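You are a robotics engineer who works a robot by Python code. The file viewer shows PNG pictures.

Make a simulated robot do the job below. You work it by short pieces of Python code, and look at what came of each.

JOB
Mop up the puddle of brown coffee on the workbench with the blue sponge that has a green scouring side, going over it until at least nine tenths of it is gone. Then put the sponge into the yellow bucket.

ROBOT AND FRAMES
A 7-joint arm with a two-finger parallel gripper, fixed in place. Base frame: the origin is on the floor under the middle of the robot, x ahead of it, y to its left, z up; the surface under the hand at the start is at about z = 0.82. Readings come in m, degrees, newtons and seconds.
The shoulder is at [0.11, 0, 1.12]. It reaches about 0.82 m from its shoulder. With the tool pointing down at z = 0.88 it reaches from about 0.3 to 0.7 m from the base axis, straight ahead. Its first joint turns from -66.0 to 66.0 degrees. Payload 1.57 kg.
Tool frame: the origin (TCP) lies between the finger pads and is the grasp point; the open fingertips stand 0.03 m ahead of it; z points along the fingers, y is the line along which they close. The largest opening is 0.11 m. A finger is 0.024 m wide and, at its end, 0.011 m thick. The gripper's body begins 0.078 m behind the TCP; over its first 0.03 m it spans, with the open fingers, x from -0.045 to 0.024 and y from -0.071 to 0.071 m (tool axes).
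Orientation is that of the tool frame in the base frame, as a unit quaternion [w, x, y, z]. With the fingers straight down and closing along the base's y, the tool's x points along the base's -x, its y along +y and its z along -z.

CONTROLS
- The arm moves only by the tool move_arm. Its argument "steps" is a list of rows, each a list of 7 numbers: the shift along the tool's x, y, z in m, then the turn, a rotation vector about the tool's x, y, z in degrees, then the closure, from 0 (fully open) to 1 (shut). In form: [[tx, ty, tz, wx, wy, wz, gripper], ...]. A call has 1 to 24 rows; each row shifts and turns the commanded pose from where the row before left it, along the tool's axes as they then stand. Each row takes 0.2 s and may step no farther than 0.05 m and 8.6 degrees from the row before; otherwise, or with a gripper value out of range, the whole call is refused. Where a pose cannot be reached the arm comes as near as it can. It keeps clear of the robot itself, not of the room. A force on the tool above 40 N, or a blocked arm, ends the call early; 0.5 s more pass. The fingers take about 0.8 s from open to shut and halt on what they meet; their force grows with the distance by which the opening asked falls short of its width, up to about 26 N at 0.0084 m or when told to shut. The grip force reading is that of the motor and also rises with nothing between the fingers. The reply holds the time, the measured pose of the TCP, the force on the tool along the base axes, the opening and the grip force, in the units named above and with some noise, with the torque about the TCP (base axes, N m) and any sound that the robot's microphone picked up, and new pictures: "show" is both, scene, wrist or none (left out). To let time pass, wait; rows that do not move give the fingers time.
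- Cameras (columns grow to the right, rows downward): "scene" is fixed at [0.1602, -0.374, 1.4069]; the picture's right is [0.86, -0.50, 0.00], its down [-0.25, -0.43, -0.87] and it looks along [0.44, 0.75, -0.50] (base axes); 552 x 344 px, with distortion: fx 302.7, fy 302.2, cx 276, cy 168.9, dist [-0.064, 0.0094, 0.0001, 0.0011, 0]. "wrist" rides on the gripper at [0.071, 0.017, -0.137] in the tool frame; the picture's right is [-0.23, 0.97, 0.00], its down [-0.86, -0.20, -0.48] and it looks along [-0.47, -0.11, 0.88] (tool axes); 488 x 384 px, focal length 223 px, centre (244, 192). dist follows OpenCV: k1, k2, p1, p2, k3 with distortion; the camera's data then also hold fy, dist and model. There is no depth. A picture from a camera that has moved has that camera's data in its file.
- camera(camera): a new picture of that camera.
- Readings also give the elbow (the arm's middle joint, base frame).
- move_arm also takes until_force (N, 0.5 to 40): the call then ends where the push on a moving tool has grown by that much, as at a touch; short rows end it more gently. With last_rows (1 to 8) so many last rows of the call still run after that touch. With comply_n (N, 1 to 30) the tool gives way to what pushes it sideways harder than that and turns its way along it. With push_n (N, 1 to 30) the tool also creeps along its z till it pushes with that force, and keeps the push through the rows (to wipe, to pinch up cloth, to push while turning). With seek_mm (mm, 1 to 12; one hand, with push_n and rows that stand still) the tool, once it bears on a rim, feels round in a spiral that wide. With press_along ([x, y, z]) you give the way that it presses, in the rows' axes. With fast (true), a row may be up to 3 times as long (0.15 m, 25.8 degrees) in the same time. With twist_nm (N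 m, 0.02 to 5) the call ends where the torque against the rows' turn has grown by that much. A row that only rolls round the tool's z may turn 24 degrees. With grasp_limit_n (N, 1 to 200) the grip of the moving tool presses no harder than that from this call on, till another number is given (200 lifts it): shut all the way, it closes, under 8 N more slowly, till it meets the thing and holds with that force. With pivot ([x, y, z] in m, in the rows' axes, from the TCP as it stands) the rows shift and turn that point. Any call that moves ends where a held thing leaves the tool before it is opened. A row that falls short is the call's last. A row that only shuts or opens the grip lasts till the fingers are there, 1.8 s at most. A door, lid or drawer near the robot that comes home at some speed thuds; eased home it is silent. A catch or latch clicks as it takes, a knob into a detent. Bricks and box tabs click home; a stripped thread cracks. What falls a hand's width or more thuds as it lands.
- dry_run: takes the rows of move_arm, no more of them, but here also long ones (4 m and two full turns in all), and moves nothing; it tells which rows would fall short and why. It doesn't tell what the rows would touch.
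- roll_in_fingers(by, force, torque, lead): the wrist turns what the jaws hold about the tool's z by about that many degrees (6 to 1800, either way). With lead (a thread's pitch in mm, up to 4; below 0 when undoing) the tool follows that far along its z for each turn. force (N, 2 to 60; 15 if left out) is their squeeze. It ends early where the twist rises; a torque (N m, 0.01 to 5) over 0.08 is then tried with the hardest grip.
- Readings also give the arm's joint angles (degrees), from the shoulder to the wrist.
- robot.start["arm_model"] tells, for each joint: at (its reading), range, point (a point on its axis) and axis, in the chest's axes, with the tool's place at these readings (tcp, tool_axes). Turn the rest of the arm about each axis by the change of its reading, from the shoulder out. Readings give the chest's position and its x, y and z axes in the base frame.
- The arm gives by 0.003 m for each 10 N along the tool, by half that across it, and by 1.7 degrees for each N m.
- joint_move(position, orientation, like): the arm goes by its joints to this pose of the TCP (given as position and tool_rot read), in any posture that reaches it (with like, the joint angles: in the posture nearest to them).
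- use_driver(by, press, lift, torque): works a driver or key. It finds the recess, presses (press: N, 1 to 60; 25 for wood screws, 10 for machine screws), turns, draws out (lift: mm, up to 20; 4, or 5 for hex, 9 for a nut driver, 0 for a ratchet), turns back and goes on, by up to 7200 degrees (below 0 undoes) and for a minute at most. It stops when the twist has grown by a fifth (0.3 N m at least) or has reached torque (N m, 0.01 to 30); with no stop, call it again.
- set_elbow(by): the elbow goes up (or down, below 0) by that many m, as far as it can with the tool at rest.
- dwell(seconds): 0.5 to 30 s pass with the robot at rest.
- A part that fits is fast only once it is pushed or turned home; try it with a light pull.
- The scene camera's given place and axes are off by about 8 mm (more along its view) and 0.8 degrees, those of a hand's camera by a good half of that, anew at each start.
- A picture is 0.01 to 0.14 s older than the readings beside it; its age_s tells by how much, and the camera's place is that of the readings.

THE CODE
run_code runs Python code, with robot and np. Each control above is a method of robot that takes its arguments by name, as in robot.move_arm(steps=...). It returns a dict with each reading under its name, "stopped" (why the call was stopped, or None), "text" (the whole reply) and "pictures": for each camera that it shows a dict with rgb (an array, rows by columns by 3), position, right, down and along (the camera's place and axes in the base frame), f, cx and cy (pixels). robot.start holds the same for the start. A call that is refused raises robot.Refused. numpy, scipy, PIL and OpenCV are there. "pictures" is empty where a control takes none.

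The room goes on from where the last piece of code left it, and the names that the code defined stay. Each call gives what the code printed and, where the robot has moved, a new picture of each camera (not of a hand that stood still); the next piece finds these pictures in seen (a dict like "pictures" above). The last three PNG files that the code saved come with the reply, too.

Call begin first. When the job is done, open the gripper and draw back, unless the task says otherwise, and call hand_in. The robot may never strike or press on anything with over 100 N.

Request:
begin()

```text
The code runs in /workdir/runs/start0.
time_s: 0.0
position: [0.3321, -0.1119, 1.276]
tool_rot: [-0.001, -0.001, 1.0, 0.0]
wrist_force: [1.3, 0.4, -1.1]
moment: [-0.01, 0.0, -0.03]
grip_width: 0.1098
grip_force: 0.1
joint angles: [8.1, -3.7, -7.3, 87.0, -0.5, 96.7, -15.5]
elbow: [0.1103, -0.0045, 1.4591]
chest position: [0.1091, 0.0009, 1.1192]
chest axes: [[1.0, 0.0, 0.0], [0.0, 1.0, 0.0], [0.0, 0.0, 1.0]]
at 0 s; pictures: scene, wrist
```

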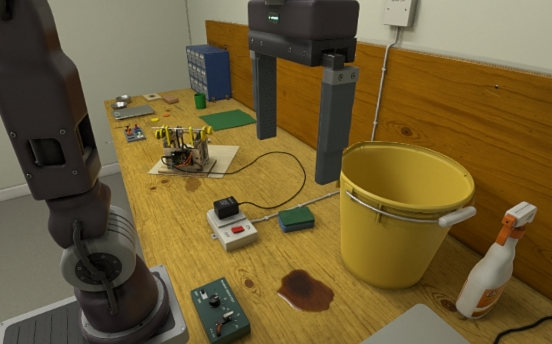

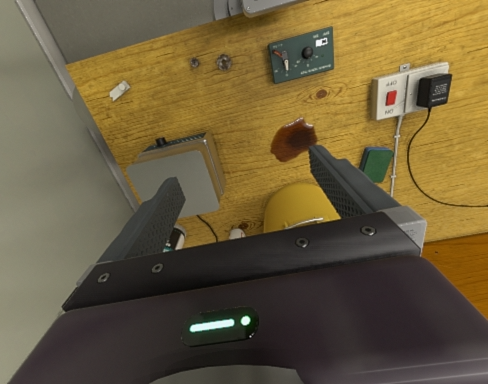

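```python
import cv2, numpy as np
from PIL import Image
S=robot.start
print(S.keys())
for k,v in S['pictures'].items():
    print(k,{a:b for a,b in v.items() if a!='rgb'})
print(S['arm_model'])
def save(p,name,s=3,box=None):
    im=Image.fromarray(p['rgb'] if isinstance(p,dict) else p)
    if box: im=im.crop(box)
    im=im.resize((int(im.width*s),int(im.height*s)),Image.LANCZOS); im.save(name)
save(S['pictures']['scene'],'s.png');save(S['pictures']['wrist'],'w.png')
```

```text
dict_keys(['stopped', 'text', 'time_s', 'position', 'tool_rot', 'wrist_force', 'moment', 'grip_width', 'grip_force', 'joint angles', 'elbow', 'chest position', 'chest axes', 'pictures', 'arm_model'])
scene {'position': array([ 0.1602, -0.374 ,  1.4069]), 'right': array([ 0.8634, -0.5045,  0.    ]), 'down': array([-0.2502, -0.4282, -0.8684]), 'along': array([ 0.4381,  0.7498, -0.4959]), 'f': 302.7, 'cx': 276.0, 'cy': 168.9, 'fy': 302.2, 'dist': array([-0.064 ,  0.0094,  0.0001,  0.0011,  0.    ]), 'model': 'radial', 'age_s': 0.048}
wrist {'position': array([ 0.2606, -0.0954,  1.4124]), 'right': array([ 0.2266,  0.974 , -0.0019]), 'down': array([ 0.8548, -0.198 ,  0.4797]), 'along': array([ 0.4668, -0.1104, -0.8774]), 'f': 223.4, 'cx': 244.0, 'cy': 192.0, 'age_s': 0.043}
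{'at': [8.07, -3.75, -7.31, 87.02, -0.54, 96.67, -15.54], 'range': [[-64.0, 64.0], [-84.0, 118.0], [-147.0, 147.0], [2.0, 147.0], [-164.0, 164.0], [-115.0, 115.0], [-172.0, 172.0]], 'point': [[0.0, 0.0, -0.114], [0.0, 0.0, 0.0], [-0.0065, 0.0009, 0.1007], [0.0041, -0.004, 0.3374], [0.0757, -0.024, 0.3733], [0.2219, -0.1125, 0.3926], [0.2219, -0.1126, 0.3286]], 'axis': [[0.0, 0.0, -1.0], [0.1404, 0.9901, 0.0], [-0.0648, 0.0092, 0.9979], [0.265, 0.9642, 0.0083], [0.9574, -0.2642, 0.1167], [0.2661, 0.9639, -0.0011], [0.0003, -0.0012, -1.0]], 'slides': [False, False, False, False, False, False, False], 'tcp': [0.222, -0.1128, 0.1556], 'tool_axes': [[-1.0, -0.0019, -0.0003], [-0.0019, 1.0, -0.0012], [0.0003, -0.0012, -1.0]]}
at 0 s; pictures: s.png, w.png
```

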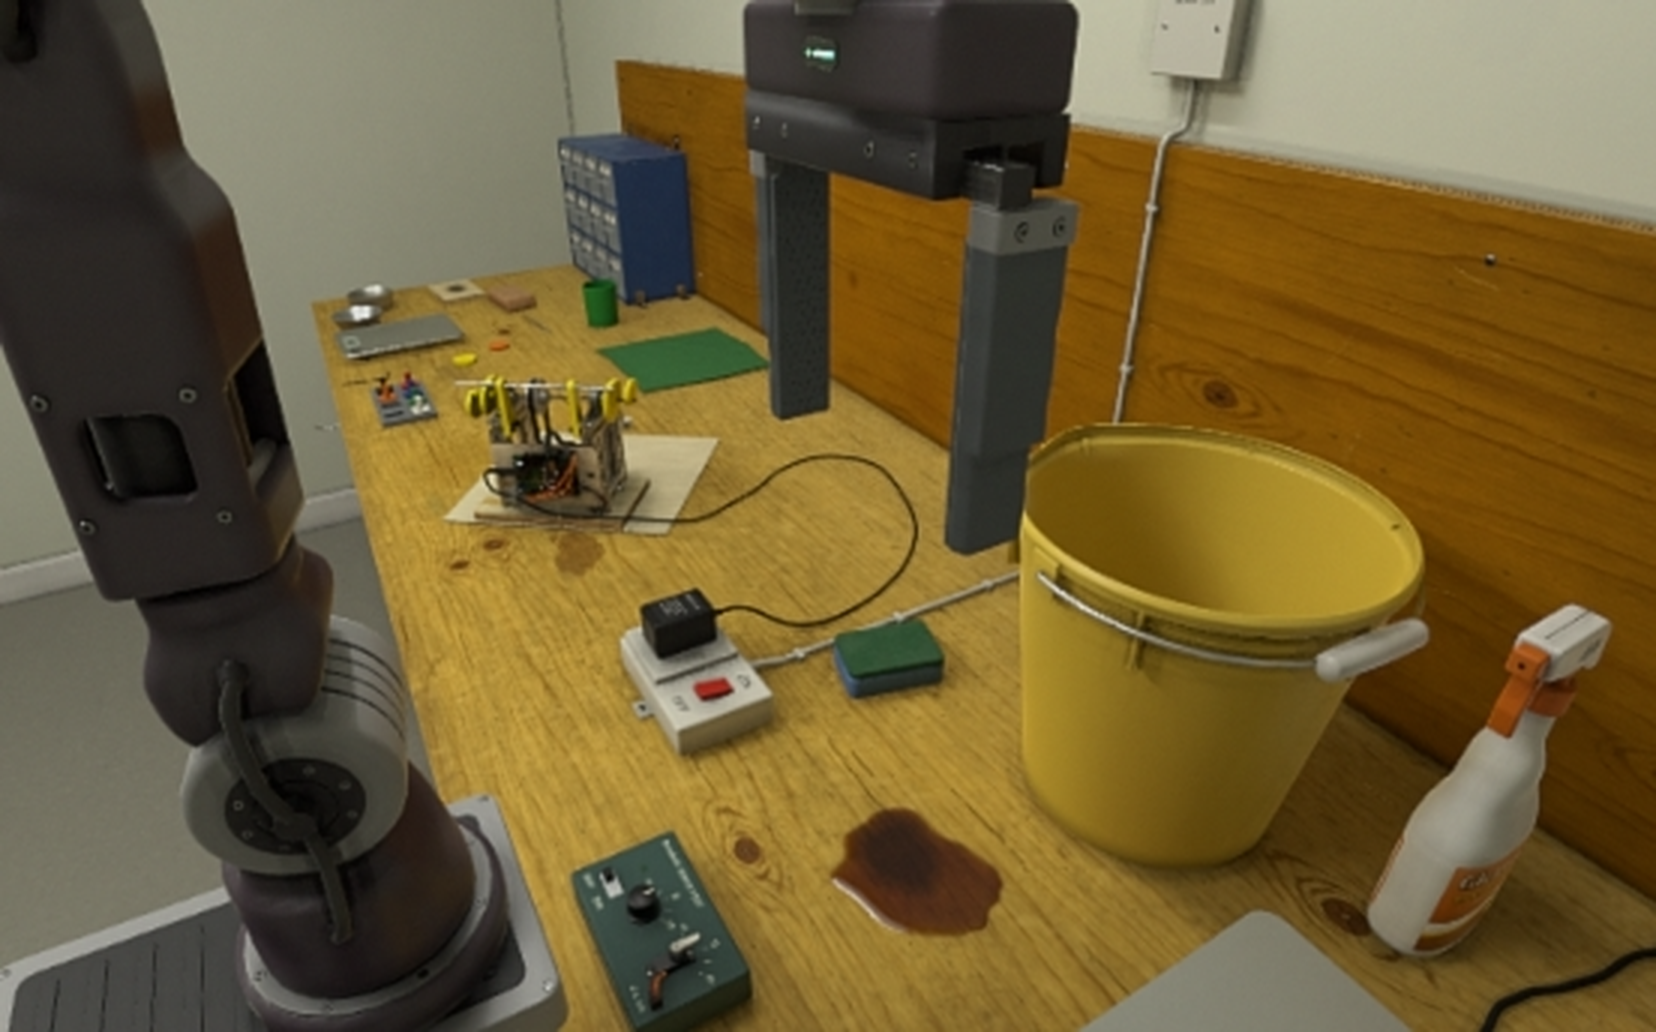

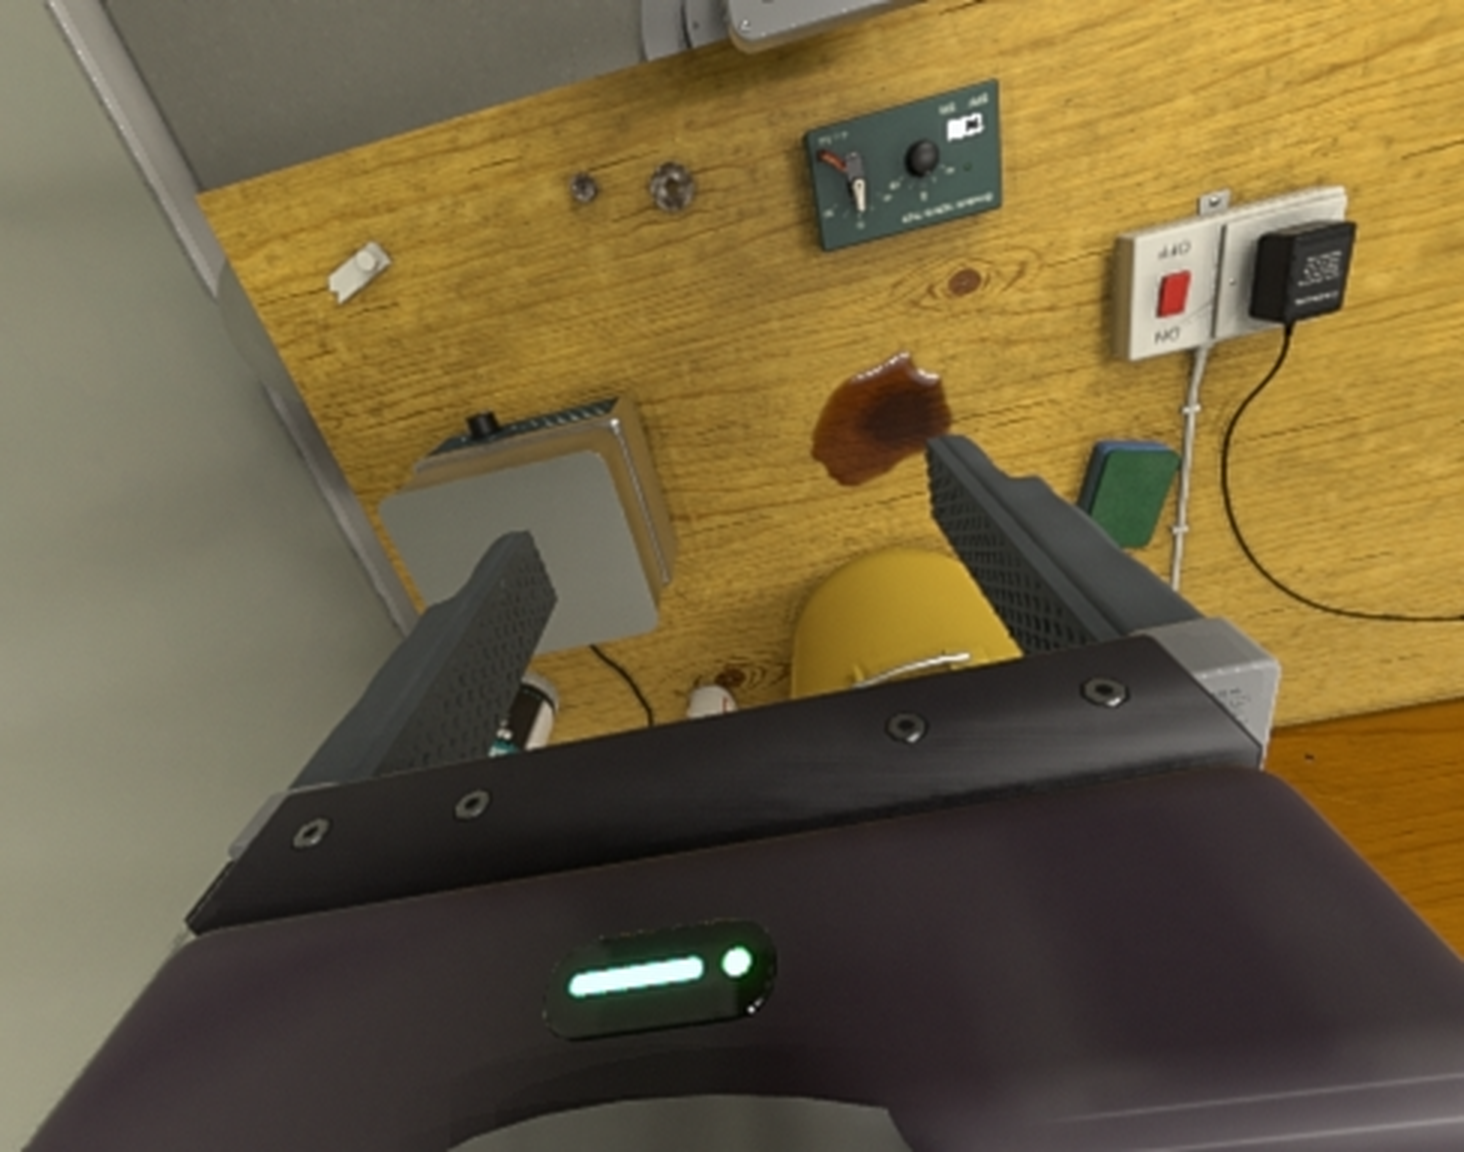

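```python
from scipy.spatial.transform import Rotation as R
def ray(p,u,v):
    if 'dist' in p:
        K=np.array([[p['f'],0,p['cx']],[0,p.get('fy',p['f']),p['cy']],[0,0,1]])
        x,y=cv2.undistortPoints(np.array([[[u,v]]],float),K,np.array(p['dist']))[0,0]
    else: x,y=(u-p['cx'])/p['f'],(v-p['cy'])/p['f']
    d=p['right']*x+p['down']*y+p['along']; return np.array(p['position']),d/np.linalg.norm(d)
def bp(p,u,v,z=0.82):
    o,d=ray(p,u,v); return o+d*(z-o[2])/d[2]
def proj(p,X):
    X=np.atleast_2d(X)-p['position']; c=np.stack([X@p['right'],X@p['down'],X@p['along']],1)
    K=np.array([[p['f'],0,p['cx']],[0,p.get('fy',p['f']),p['cy']],[0,0,1]])
    return cv2.projectPoints(c,np.zeros(3),np.zeros(3),K,np.array(p.get('dist',np.zeros(5))))[0][:,0]
def tri(*obs):
    A=np.zeros((3,3));b=np.zeros(3);rs=[ray(*o) for o in obs]
    for o,d in rs:
        M=np.eye(3)-np.outer(d,d);A+=M;b+=M@o
    X=np.linalg.solve(A,b); return X,[round(float(np.linalg.norm(np.cross(X-o,d))),4) for o,d in rs]
np.set_printoptions(precision=4,suppress=True)
s0=S['pictures']['scene'];w0=S['pictures']['wrist']
print('knot',tri((s0,747/3,850/3),(w0,964/3,282/3)))
print('switch',tri((s0,713/3,688/3),(w0,1174/3,294/3)))
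print('knob',tri((s0,642/3,900/3),(w0,922/3,157/3)))
for n,(u,v) in dict(sp1=(835,637),sp2=(918,618),sp3=(943,657),sp4=(855,678)).items(): print(n,bp(s0,u/3,v/3,0.85))
for n,(u,v) in dict(sp1=(1180,455),sp2=(1145,548),sp4=(1110,450)).items(): print(n,bp(w0,u/3,v/3,0.85))
for (u,v) in [(833,878),(880,810),(915,812),(1000,880),(985,925),(900,930)]: print('pud',bp(s0,u/3,v/3))
for (u,v) in [(812,445),(850,485),(950,420),(905,352),(850,378)]: print('pudw',bp(w0,u/3,v/3))
for (u,v) in [(1025,760),(1080,838),(1180,865),(1260,835)]: print('bucket base',bp(s0,u/3,v/3))
for z in (1.0,1.04,1.08):
    print(z,[bp(s0,u/3,v/3,z)[:2] for u,v in [(1025,490),(1110,425),(1300,460),(1422,560),(1280,635),(1120,595)]])
```

```text
knot (array([0.352 , 0.0778, 0.8137]), [0.0024, 0.0024])
switch (array([0.3897, 0.2204, 0.8591]), [0.0024, 0.0024])
knob (array([0.256 , 0.0423, 0.8565]), [0.0032, 0.0032])
sp1 [0.5268 0.2398 0.85  ]
sp2 [0.6158 0.224  0.85  ]
sp3 [0.6004 0.1606 0.85  ]
sp4 [0.5114 0.1773 0.85  ]
sp1 [0.5309 0.2404 0.85  ]
sp2 [0.6178 0.2163 0.85  ]
sp4 [0.5125 0.1811 0.85  ]
pud [0.3929 0.017  0.82  ]
pud [0.4605 0.0551 0.82  ]
pud [0.4842 0.0387 0.82  ]
pud [ 0.5017 -0.0494  0.82  ]
pud [ 0.4672 -0.0744  0.82  ]
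pud [ 0.4118 -0.0462  0.82  ]
pudw [ 0.4599 -0.0682  0.82  ]
pudw [ 0.506  -0.0401  0.82  ]
pudw [0.465  0.0557 0.82  ]
pudw [0.3973 0.0228 0.82  ]
pudw [ 0.4083 -0.0259  0.82  ]
bucket base [0.6012 0.0375 0.82  ]
bucket base [ 0.5824 -0.0511  0.82  ]
bucket base [ 0.6308 -0.1114  0.82  ]
bucket base [ 0.7095 -0.1253  0.82  ]
1.0 [array([0.6948, 0.1755]), array([0.8727, 0.2415]), array([0.9796, 0.083 ]), array([ 0.904 , -0.0878]), array([ 0.7099, -0.09  ]), array([0.6455, 0.0074])]
1.04 [array([0.6422, 0.1215]), array([0.8026, 0.181 ]), array([0.8991, 0.0381]), array([ 0.8309, -0.116 ]), array([ 0.6558, -0.1179]), array([ 0.5977, -0.0301])]
1.08 [array([0.5897, 0.0675]), array([0.7326, 0.1205]), array([ 0.8185, -0.0068]), array([ 0.7578, -0.1441]), array([ 0.6018, -0.1458]), array([ 0.55  , -0.0676])]
at 0 s; pictures: none, as the robot has not moved
```

```python
last=S
def Rq(q): return R.from_quat([q[1],q[2],q[3],q[0]])
def Rdown(yaw=0,tilt=0):
    # yaw about base z; tilt>0: fingers lean toward tool -x (forward)
    return R.from_euler('z',yaw,degrees=True)*R.from_matrix(np.diag([-1.,1,-1]))*R.from_euler('y',-tilt,degrees=True)
G=0.0
def rows_to(p0,R0,p1,R1,g,step=0.03,ang=6):
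    p0=np.array(p0,float);p1=np.array(p1,float)
    rv=(R0.inv()*R1).as_rotvec()
    n=max(1,int(np.ceil(np.linalg.norm(p1-p0)/step)),int(np.ceil(np.degrees(np.linalg.norm(rv))/ang)))
    rows=[]
    for i in range(n):
        Ri=R0*R.from_rotvec(rv*i/n)
        rows.append([*map(float,Ri.inv().apply((p1-p0)/n)),*map(float,np.degrees(rv/n)),float(g)])
    return rows
def rep(r):
    print('t',r['time_s'],'pos',r['position'],'q',r['tool_rot'],'F',r['wrist_force'],'M',r['moment'],'w',r['grip_width'],'gf',r['grip_force'],'stop',r['stopped'],'J',r['joint angles'])
def mv(rows,quiet=False,**k):
    global last
    last=robot.move_arm(steps=rows,**k)
    if not quiet: rep(last)
    return last
def goto(p,Rt=None,g=None,step=0.03,ang=6,**k):
    R0=Rq(last['tool_rot'])
    rows=rows_to(last['position'],R0,p,Rt if Rt is not None else R0,G if g is None else g,step,ang)
    while rows:
        r=mv(rows[:24],**k); rows=rows[24:]
        if r['stopped']: break
    return r
r=goto([0.45,0.12,1.24],Rdown(0),show='both')
print(r['text'])
w1=r['pictures']['wrist'];s1=r['pictures']['scene']
save(w1,'w.png');save(s1,'s.png')
```

```text
t 2.4 pos [0.4491, 0.1212, 1.2398] q [-0.001, -0.001, 1.0, -0.001] F [-0.1, -0.4, -0.6] M [0.03, -0.02, -0.03] w 0.1098 gf 0.0 stop None J [-16.8, 15.4, 14.7, 72.2, -4.0, 93.0, 30.7]
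time_s: 2.4
position: [0.4491, 0.1212, 1.2398]
tool_rot: [-0.001, -0.001, 1.0, -0.001]
wrist_force: [-0.1, -0.4, -0.6]
moment: [0.03, -0.02, -0.03]
grip_width: 0.1098
grip_force: 0.0
joint angles: [-16.8, 15.4, 14.7, 72.2, -4.0, 93.0, 30.7]
elbow: [0.2159, 0.043, 1.4383]
joints allow a turn about the tool's z of: [150.0, -250.0]
chest position: [0.1091, 0.0009, 1.1192]
chest axes: [[1.0, 0.0, 0.0], [0.0, 1.0, 0.0], [0.0, 0.0, 1.0]]
at 2 s; pictures: scene, wrist, w.png, s.png
```

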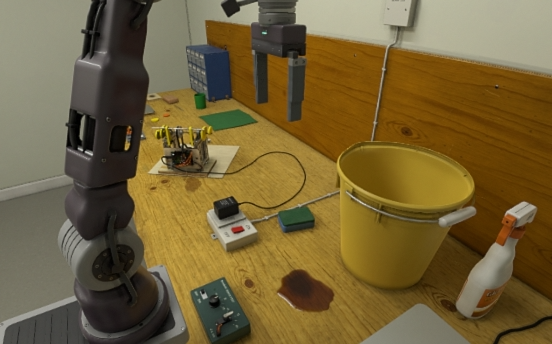

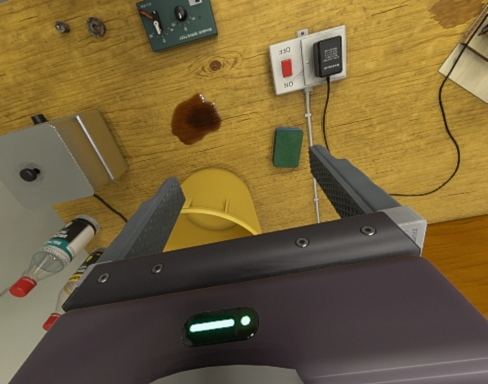

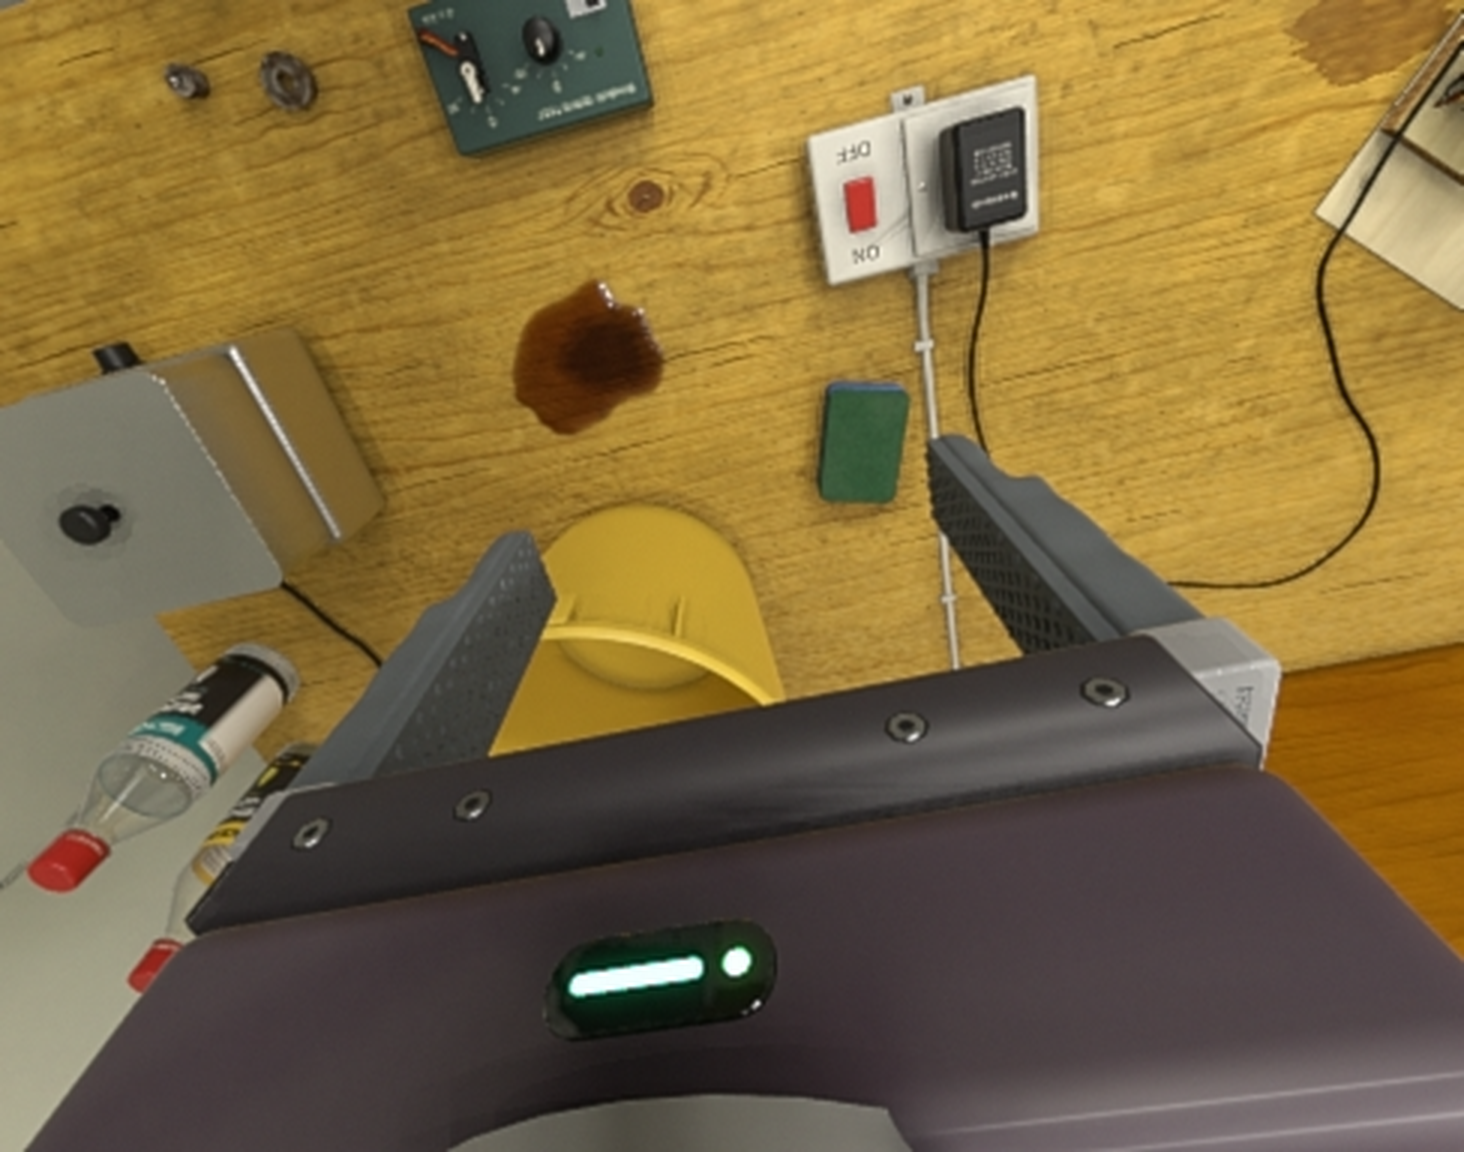

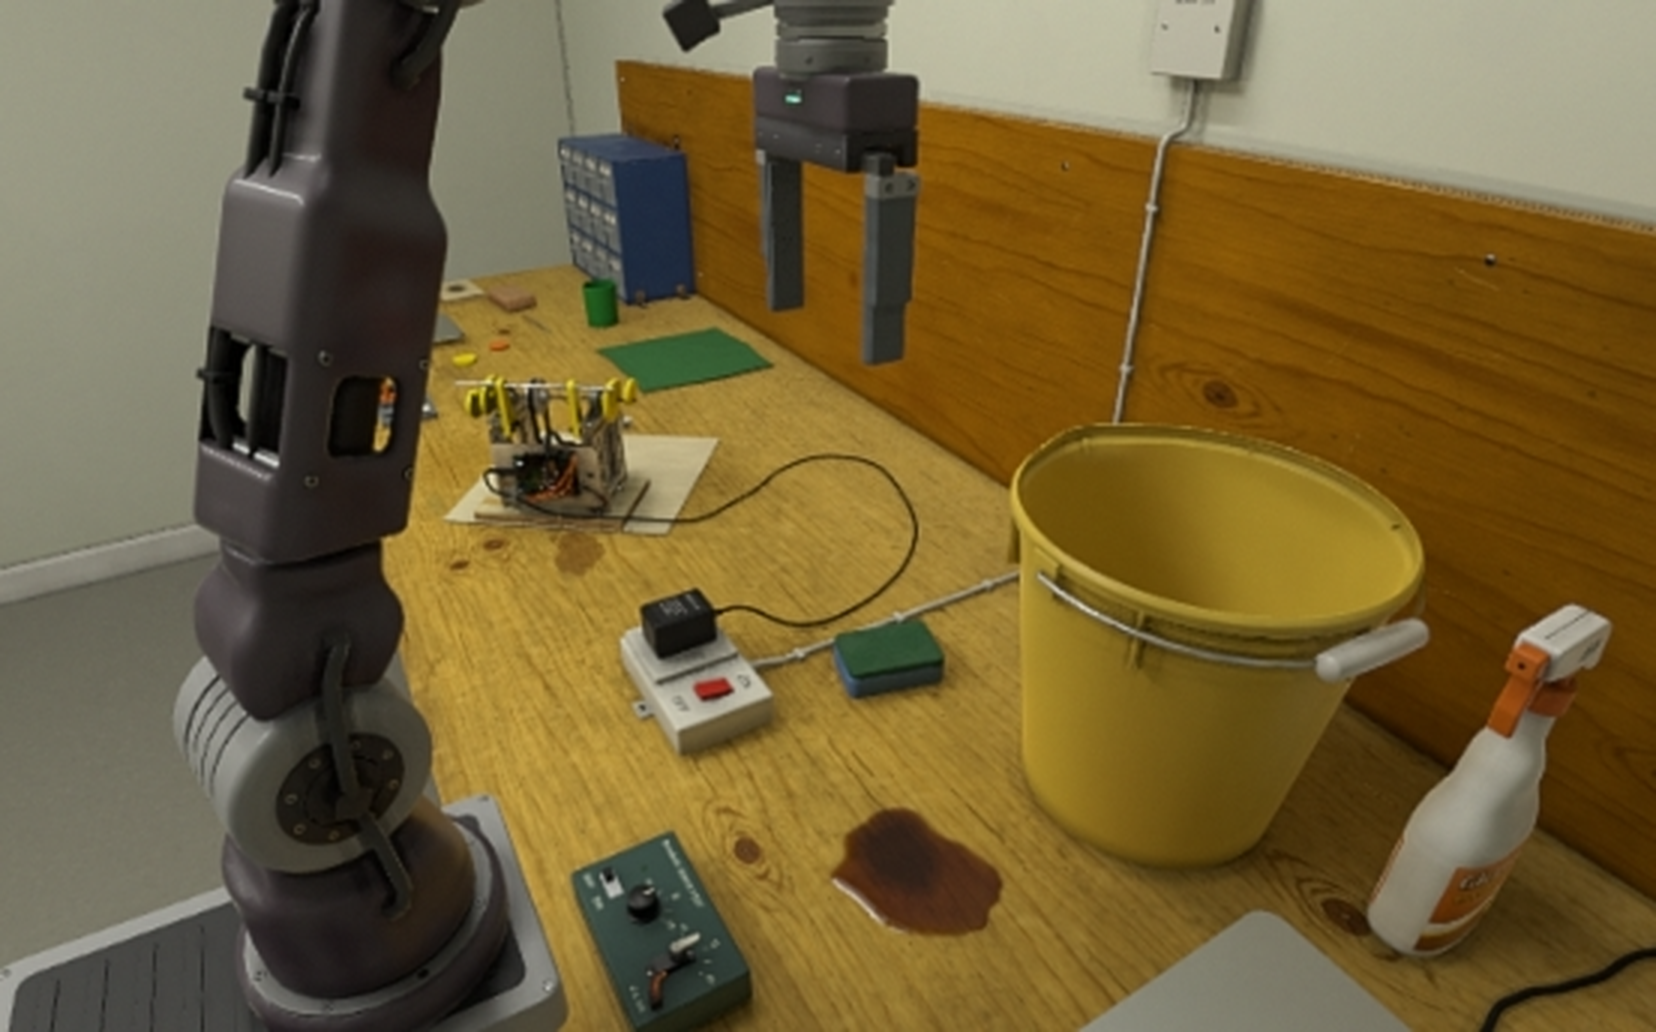

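```python
from scipy.optimize import least_squares
print('knot',tri((w1,646/3,197/3),(w0,964/3,282/3)),tri((w1,646/3,197/3),(s0,747/3,850/3)))
print('switch',tri((w1,860/3,204/3),(w0,1174/3,294/3)))
for (u,v) in [(826,389),(908,390),(893,503),(819,500)]: print(bp(w1,u/3,v/3,0.85))
rim_s=[(1013,490),(1040,447),(1110,425),(1200,432),(1300,460),(1390,508),(1424,560),(1395,600),(1280,628),(1200,615),(1120,585),(1040,540)]
rim_w=[(548,630),(600,629),(660,642),(720,668),(775,703)]
def res(x):
    o=[]
    for p,L in ((s1,rim_s),(w1,rim_w)):
        for u,v in L: o.append(np.linalg.norm(bp(p,u/3,v/3,x[2])[:2]-x[:2])-x[3])
    return o
f=least_squares(res,[0.7,0,1.05,0.13]);print(f.x,np.array(f.fun))
for (u,v) in [(545,545),(580,515),(640,504),(700,522),(745,570)]: print('base',bp(w1,u/3,v/3))
for (u,v) in [(293,328),(383,495)]: print('box',bp(w1,u/3,v/3))
for (u,v) in [(465,155),(652,105)]: print('tester',bp(w1,u/3,v/3,0.84))
for (u,v) in [(808,138),(830,285)]: print('socket',bp(w1,u/3,v/3,0.855))
for (u,v) in [(925,345),(935,430),(948,600)]: print('cable',bp(w1,u/3,v/3,0.825))
```

```text
knot (array([0.3548, 0.0774, 0.8121]), [0.0003, 0.0003]) (array([0.3526, 0.0784, 0.8125]), [0.0027, 0.0027])
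switch (array([0.3935, 0.2229, 0.8532]), [0.0001, 0.0001])
[0.5126 0.1806 0.85  ]
[0.5276 0.2425 0.85  ]
[0.6193 0.2205 0.85  ]
[0.6026 0.1602 0.85  ]
[ 0.6867 -0.0193  1.0796  0.1409] [-0.002   0.0016  0.007  -0.0026 -0.0076  0.0001  0.0041  0.0012  0.0039
 -0.0004 -0.007  -0.0031  0.0013  0.0021  0.0006 -0.0007  0.0015]
base [ 0.603  -0.0923  0.82  ]
base [ 0.5816 -0.0509  0.82  ]
base [0.5835 0.0049 0.82  ]
base [0.6125 0.0529 0.82  ]
base [0.6696 0.082  0.82  ]
box [ 0.379  -0.2188  0.82  ]
box [ 0.5242 -0.2153  0.82  ]
tester [ 0.3046 -0.0325  0.84  ]
tester [0.3063 0.0993 0.84  ]
socket [0.3484 0.1947 0.855 ]
socket [0.4391 0.1948 0.855 ]
cable [0.5025 0.2641 0.825 ]
cable [0.5729 0.266  0.825 ]
cable [0.7419 0.2642 0.825 ]
at 2 s; pictures: none, as the robot has not moved
```

```python
r=goto([0.51,0.21,1.15],Rdown(-13))
r=goto([0.53,0.21,0.97],Rdown(-13),show='both')
w2=r['pictures']['wrist'];s2=r['pictures']['scene']
save(w2,'w.png');save(s2,'s.png')
```

```text
t 3.8 pos [0.5107, 0.208, 1.1511] q [0.0, 0.114, 0.994, 0.001] F [0.0, -0.3, 0.1] M [0.0, -0.01, 0.0] w 0.1098 gf 0.0 stop None J [-26.2, 32.2, 13.2, 65.4, -7.0, 83.0, 51.3]
t 5.7 pos [0.5325, 0.2101, 0.9697] q [0.001, 0.112, 0.994, 0.0] F [-0.2, 0.5, 0.3] M [0.01, -0.01, -0.02] w 0.1098 gf 0.1 stop None J [-27.2, 45.5, 8.8, 83.5, -8.2, 51.6, 51.5]
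at 6 s; pictures: scene, wrist, w.png, s.png
```

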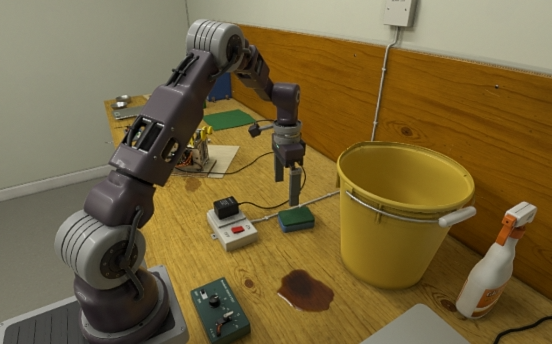

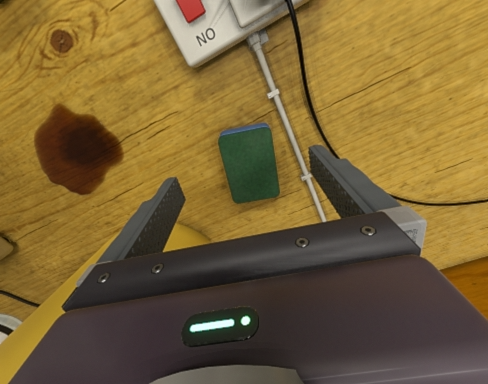

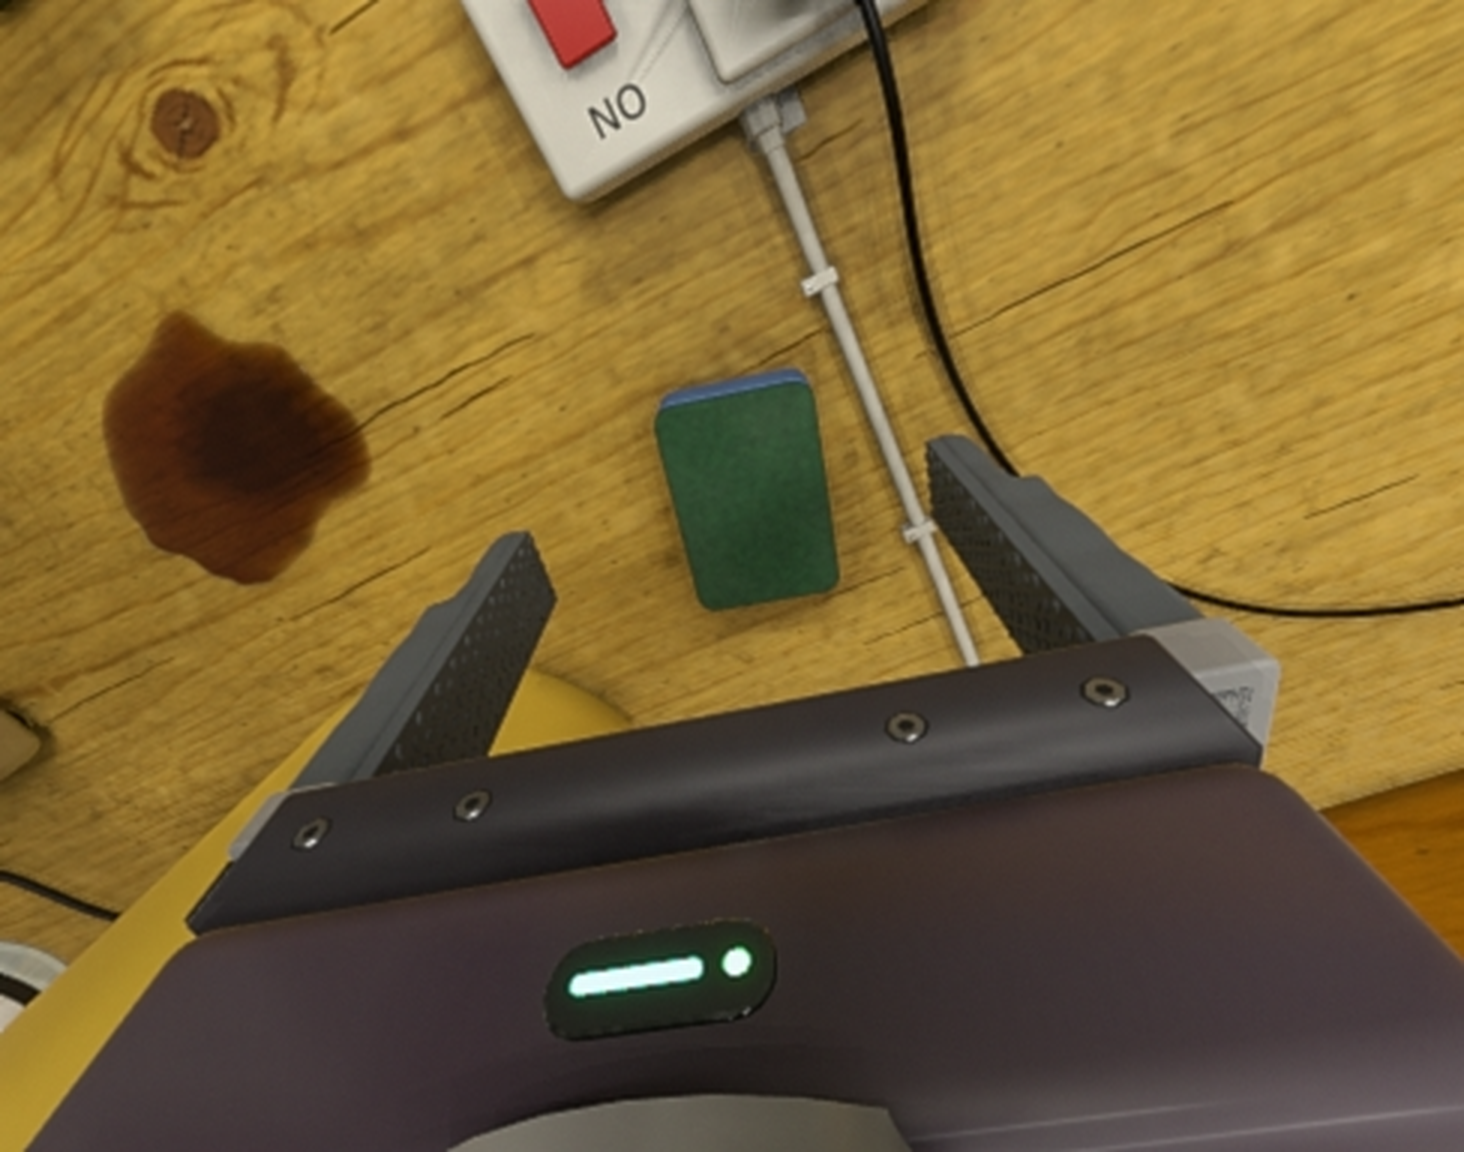

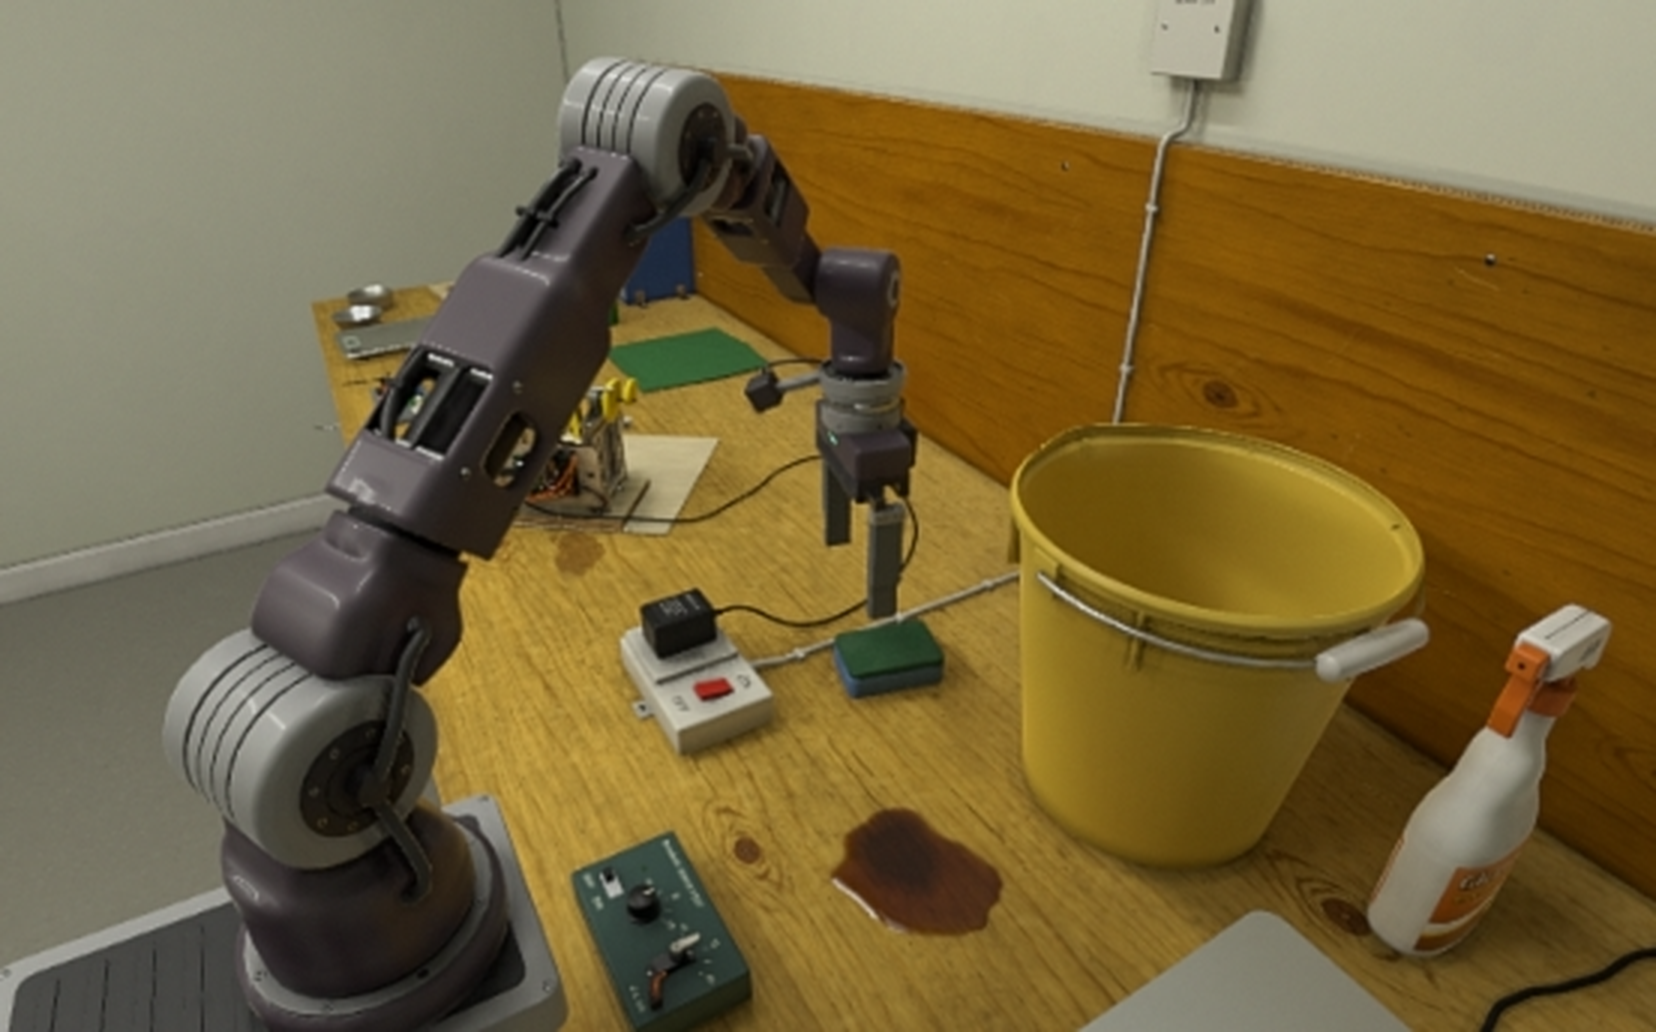

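```python
print('knot',tri((w2,185/3,124/3),(w1,646/3,197/3),(w0,964/3,282/3)))
print('clip',tri((w2,820/3,281/3),(w1,925/3,345/3),(w0,1191/3,409/3)))
print('clip2',tri((w2,920/3,531/3),(w0,1180/3,530/3)))
c2=[(653,411),(808,379),(842,589),(702,613)];c1=[(824,388),(909,389),(894,504),(818,501)]
cs=[(851,679),(833,636),(919,617),(945,658)]
for a,b,c in zip(c2,c1,cs): print(tri((w2,a[0]/3,a[1]/3),(w1,b[0]/3,b[1]/3)),tri((w2,a[0]/3,a[1]/3),(s1,c[0]/3,c[1]/3)))
for z in (0.84,0.845,0.85):
    P=np.array([bp(w2,u/3,v/3,z) for u,v in c2]);d=(P[2]+P[3]-P[0]-P[1])/2
    print(z,P.mean(0),np.linalg.norm(d),np.linalg.norm(P[1]+P[2]-P[0]-P[3])/2,np.degrees(np.arctan2(d[1],d[0])))
pud=[(178,312),(215,340),(280,347),(345,410),(370,460),(330,505),(300,555),(255,584),(200,560),(150,540),(110,460),(108,395),(150,350)]
PUD=np.array([bp(w2,u/3,v/3,0.815) for u,v in pud]);print(PUD)
save(s1,'s.png',10,(265,195,330,240))
save(w2,'w.png',8,(200,110,300,215))
```

```text
knot (array([0.3545, 0.0774, 0.8131]), [0.0003, 0.0005, 0.0002])
clip (array([0.5037, 0.2646, 0.8196]), [0.0006, 0.0006, 0.0002])
clip2 (array([0.6242, 0.2647, 0.8202]), [0.0, 0.0])
(array([0.5185, 0.1812, 0.8241]), [0.0004, 0.0004]) (array([0.5141, 0.1857, 0.8421]), [0.0015, 0.0015])
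(array([0.5307, 0.2451, 0.8403]), [0.0009, 0.0009]) (array([0.529 , 0.2453, 0.8471]), [0.001, 0.001])
(array([0.6233, 0.2222, 0.8436]), [0.0, 0.0]) (array([0.6172, 0.2231, 0.852 ]), [0.0009, 0.0009])
(array([0.6065, 0.1595, 0.8433]), [0.0003, 0.0003]) (array([0.604 , 0.1611, 0.8474]), [0.0006, 0.0006])
0.84 [0.5704 0.2025 0.84  ] 0.09644629186607785 0.06398878681074993 -14.77763357024076
0.845 [0.5684 0.2033 0.845 ] 0.09463270984527909 0.0627855377169035 -14.777633570240763
0.85 [0.5665 0.2041 0.85  ] 0.09281912782448039 0.06158228862305713 -14.777633570240747
[[ 0.3998  0.0254  0.815 ]
 [ 0.4145  0.0304  0.815 ]
 [ 0.4285  0.0526  0.815 ]
 [ 0.4609  0.0587  0.815 ]
 [ 0.4835  0.0532  0.815 ]
 [ 0.4924  0.0216  0.815 ]
 [ 0.5062 -0.0099  0.815 ]
 [ 0.5086 -0.0417  0.815 ]
 [ 0.4867 -0.0558  0.815 ]
 [ 0.4682 -0.0689  0.815 ]
 [ 0.4316 -0.0524  0.815 ]
 [ 0.4107 -0.0286  0.815 ]
 [ 0.4054  0.003   0.815 ]]
at 6 s; pictures: s.png, w.png
```

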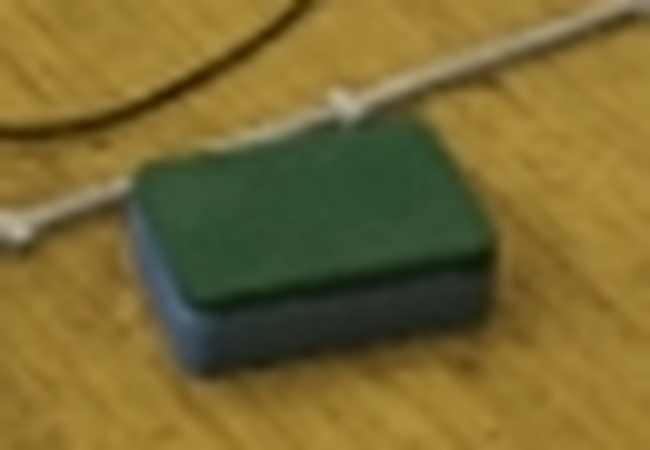

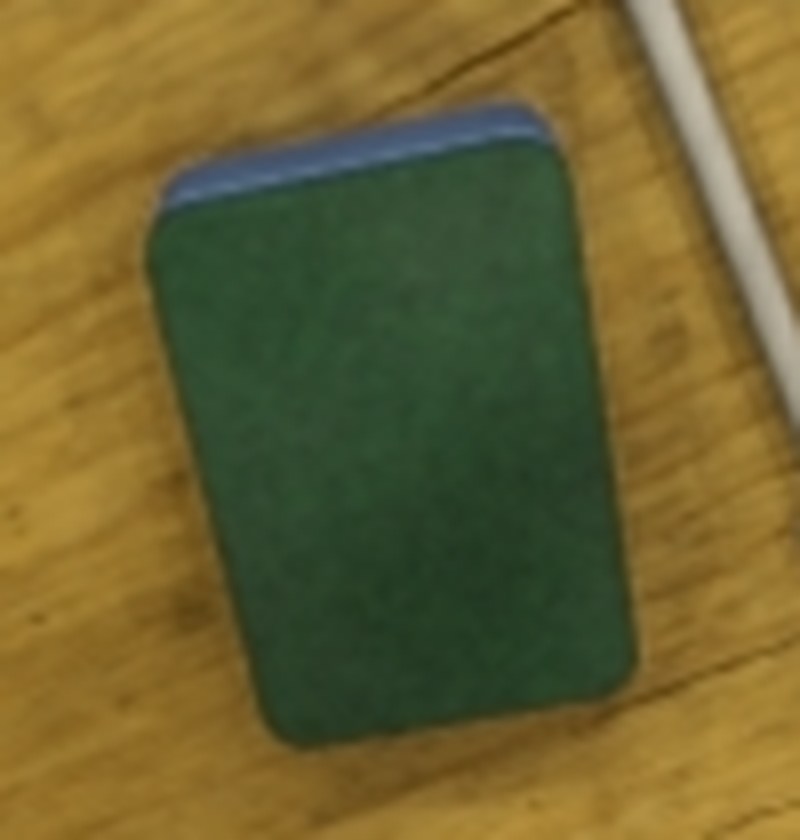

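```python
G=0.27
r=goto([0.569,0.203,0.92],Rdown(-14.8),step=0.02)
r=goto([0.569,0.203,0.885],Rdown(-14.8),step=0.015,show='both')
w3=r['pictures']['wrist'];s3=r['pictures']['scene']
save(w3,'w.png');save(s3,'s.png',6,(230,130,370,250))
```

```text
t 7.0 pos [0.5689, 0.2029, 0.9195] q [0.002, 0.13, 0.992, -0.002] F [-0.2, 0.4, 0.9] M [0.0, 0.0, 0.01] w 0.0803 gf 0.1 stop None J [-25.0, 54.9, 8.3, 75.7, -9.3, 50.0, 50.6]
t 7.9 pos [0.5672, 0.2034, 0.8843] q [-0.002, 0.13, 0.992, 0.0] F [-0.2, 0.5, 0.6] M [0.03, -0.01, 0.02] w 0.0803 gf 0.0 stop None J [-25.1, 58.8, 7.9, 75.9, -9.3, 46.1, 50.5]
at 8 s; pictures: scene, wrist, w.png, s.png
```

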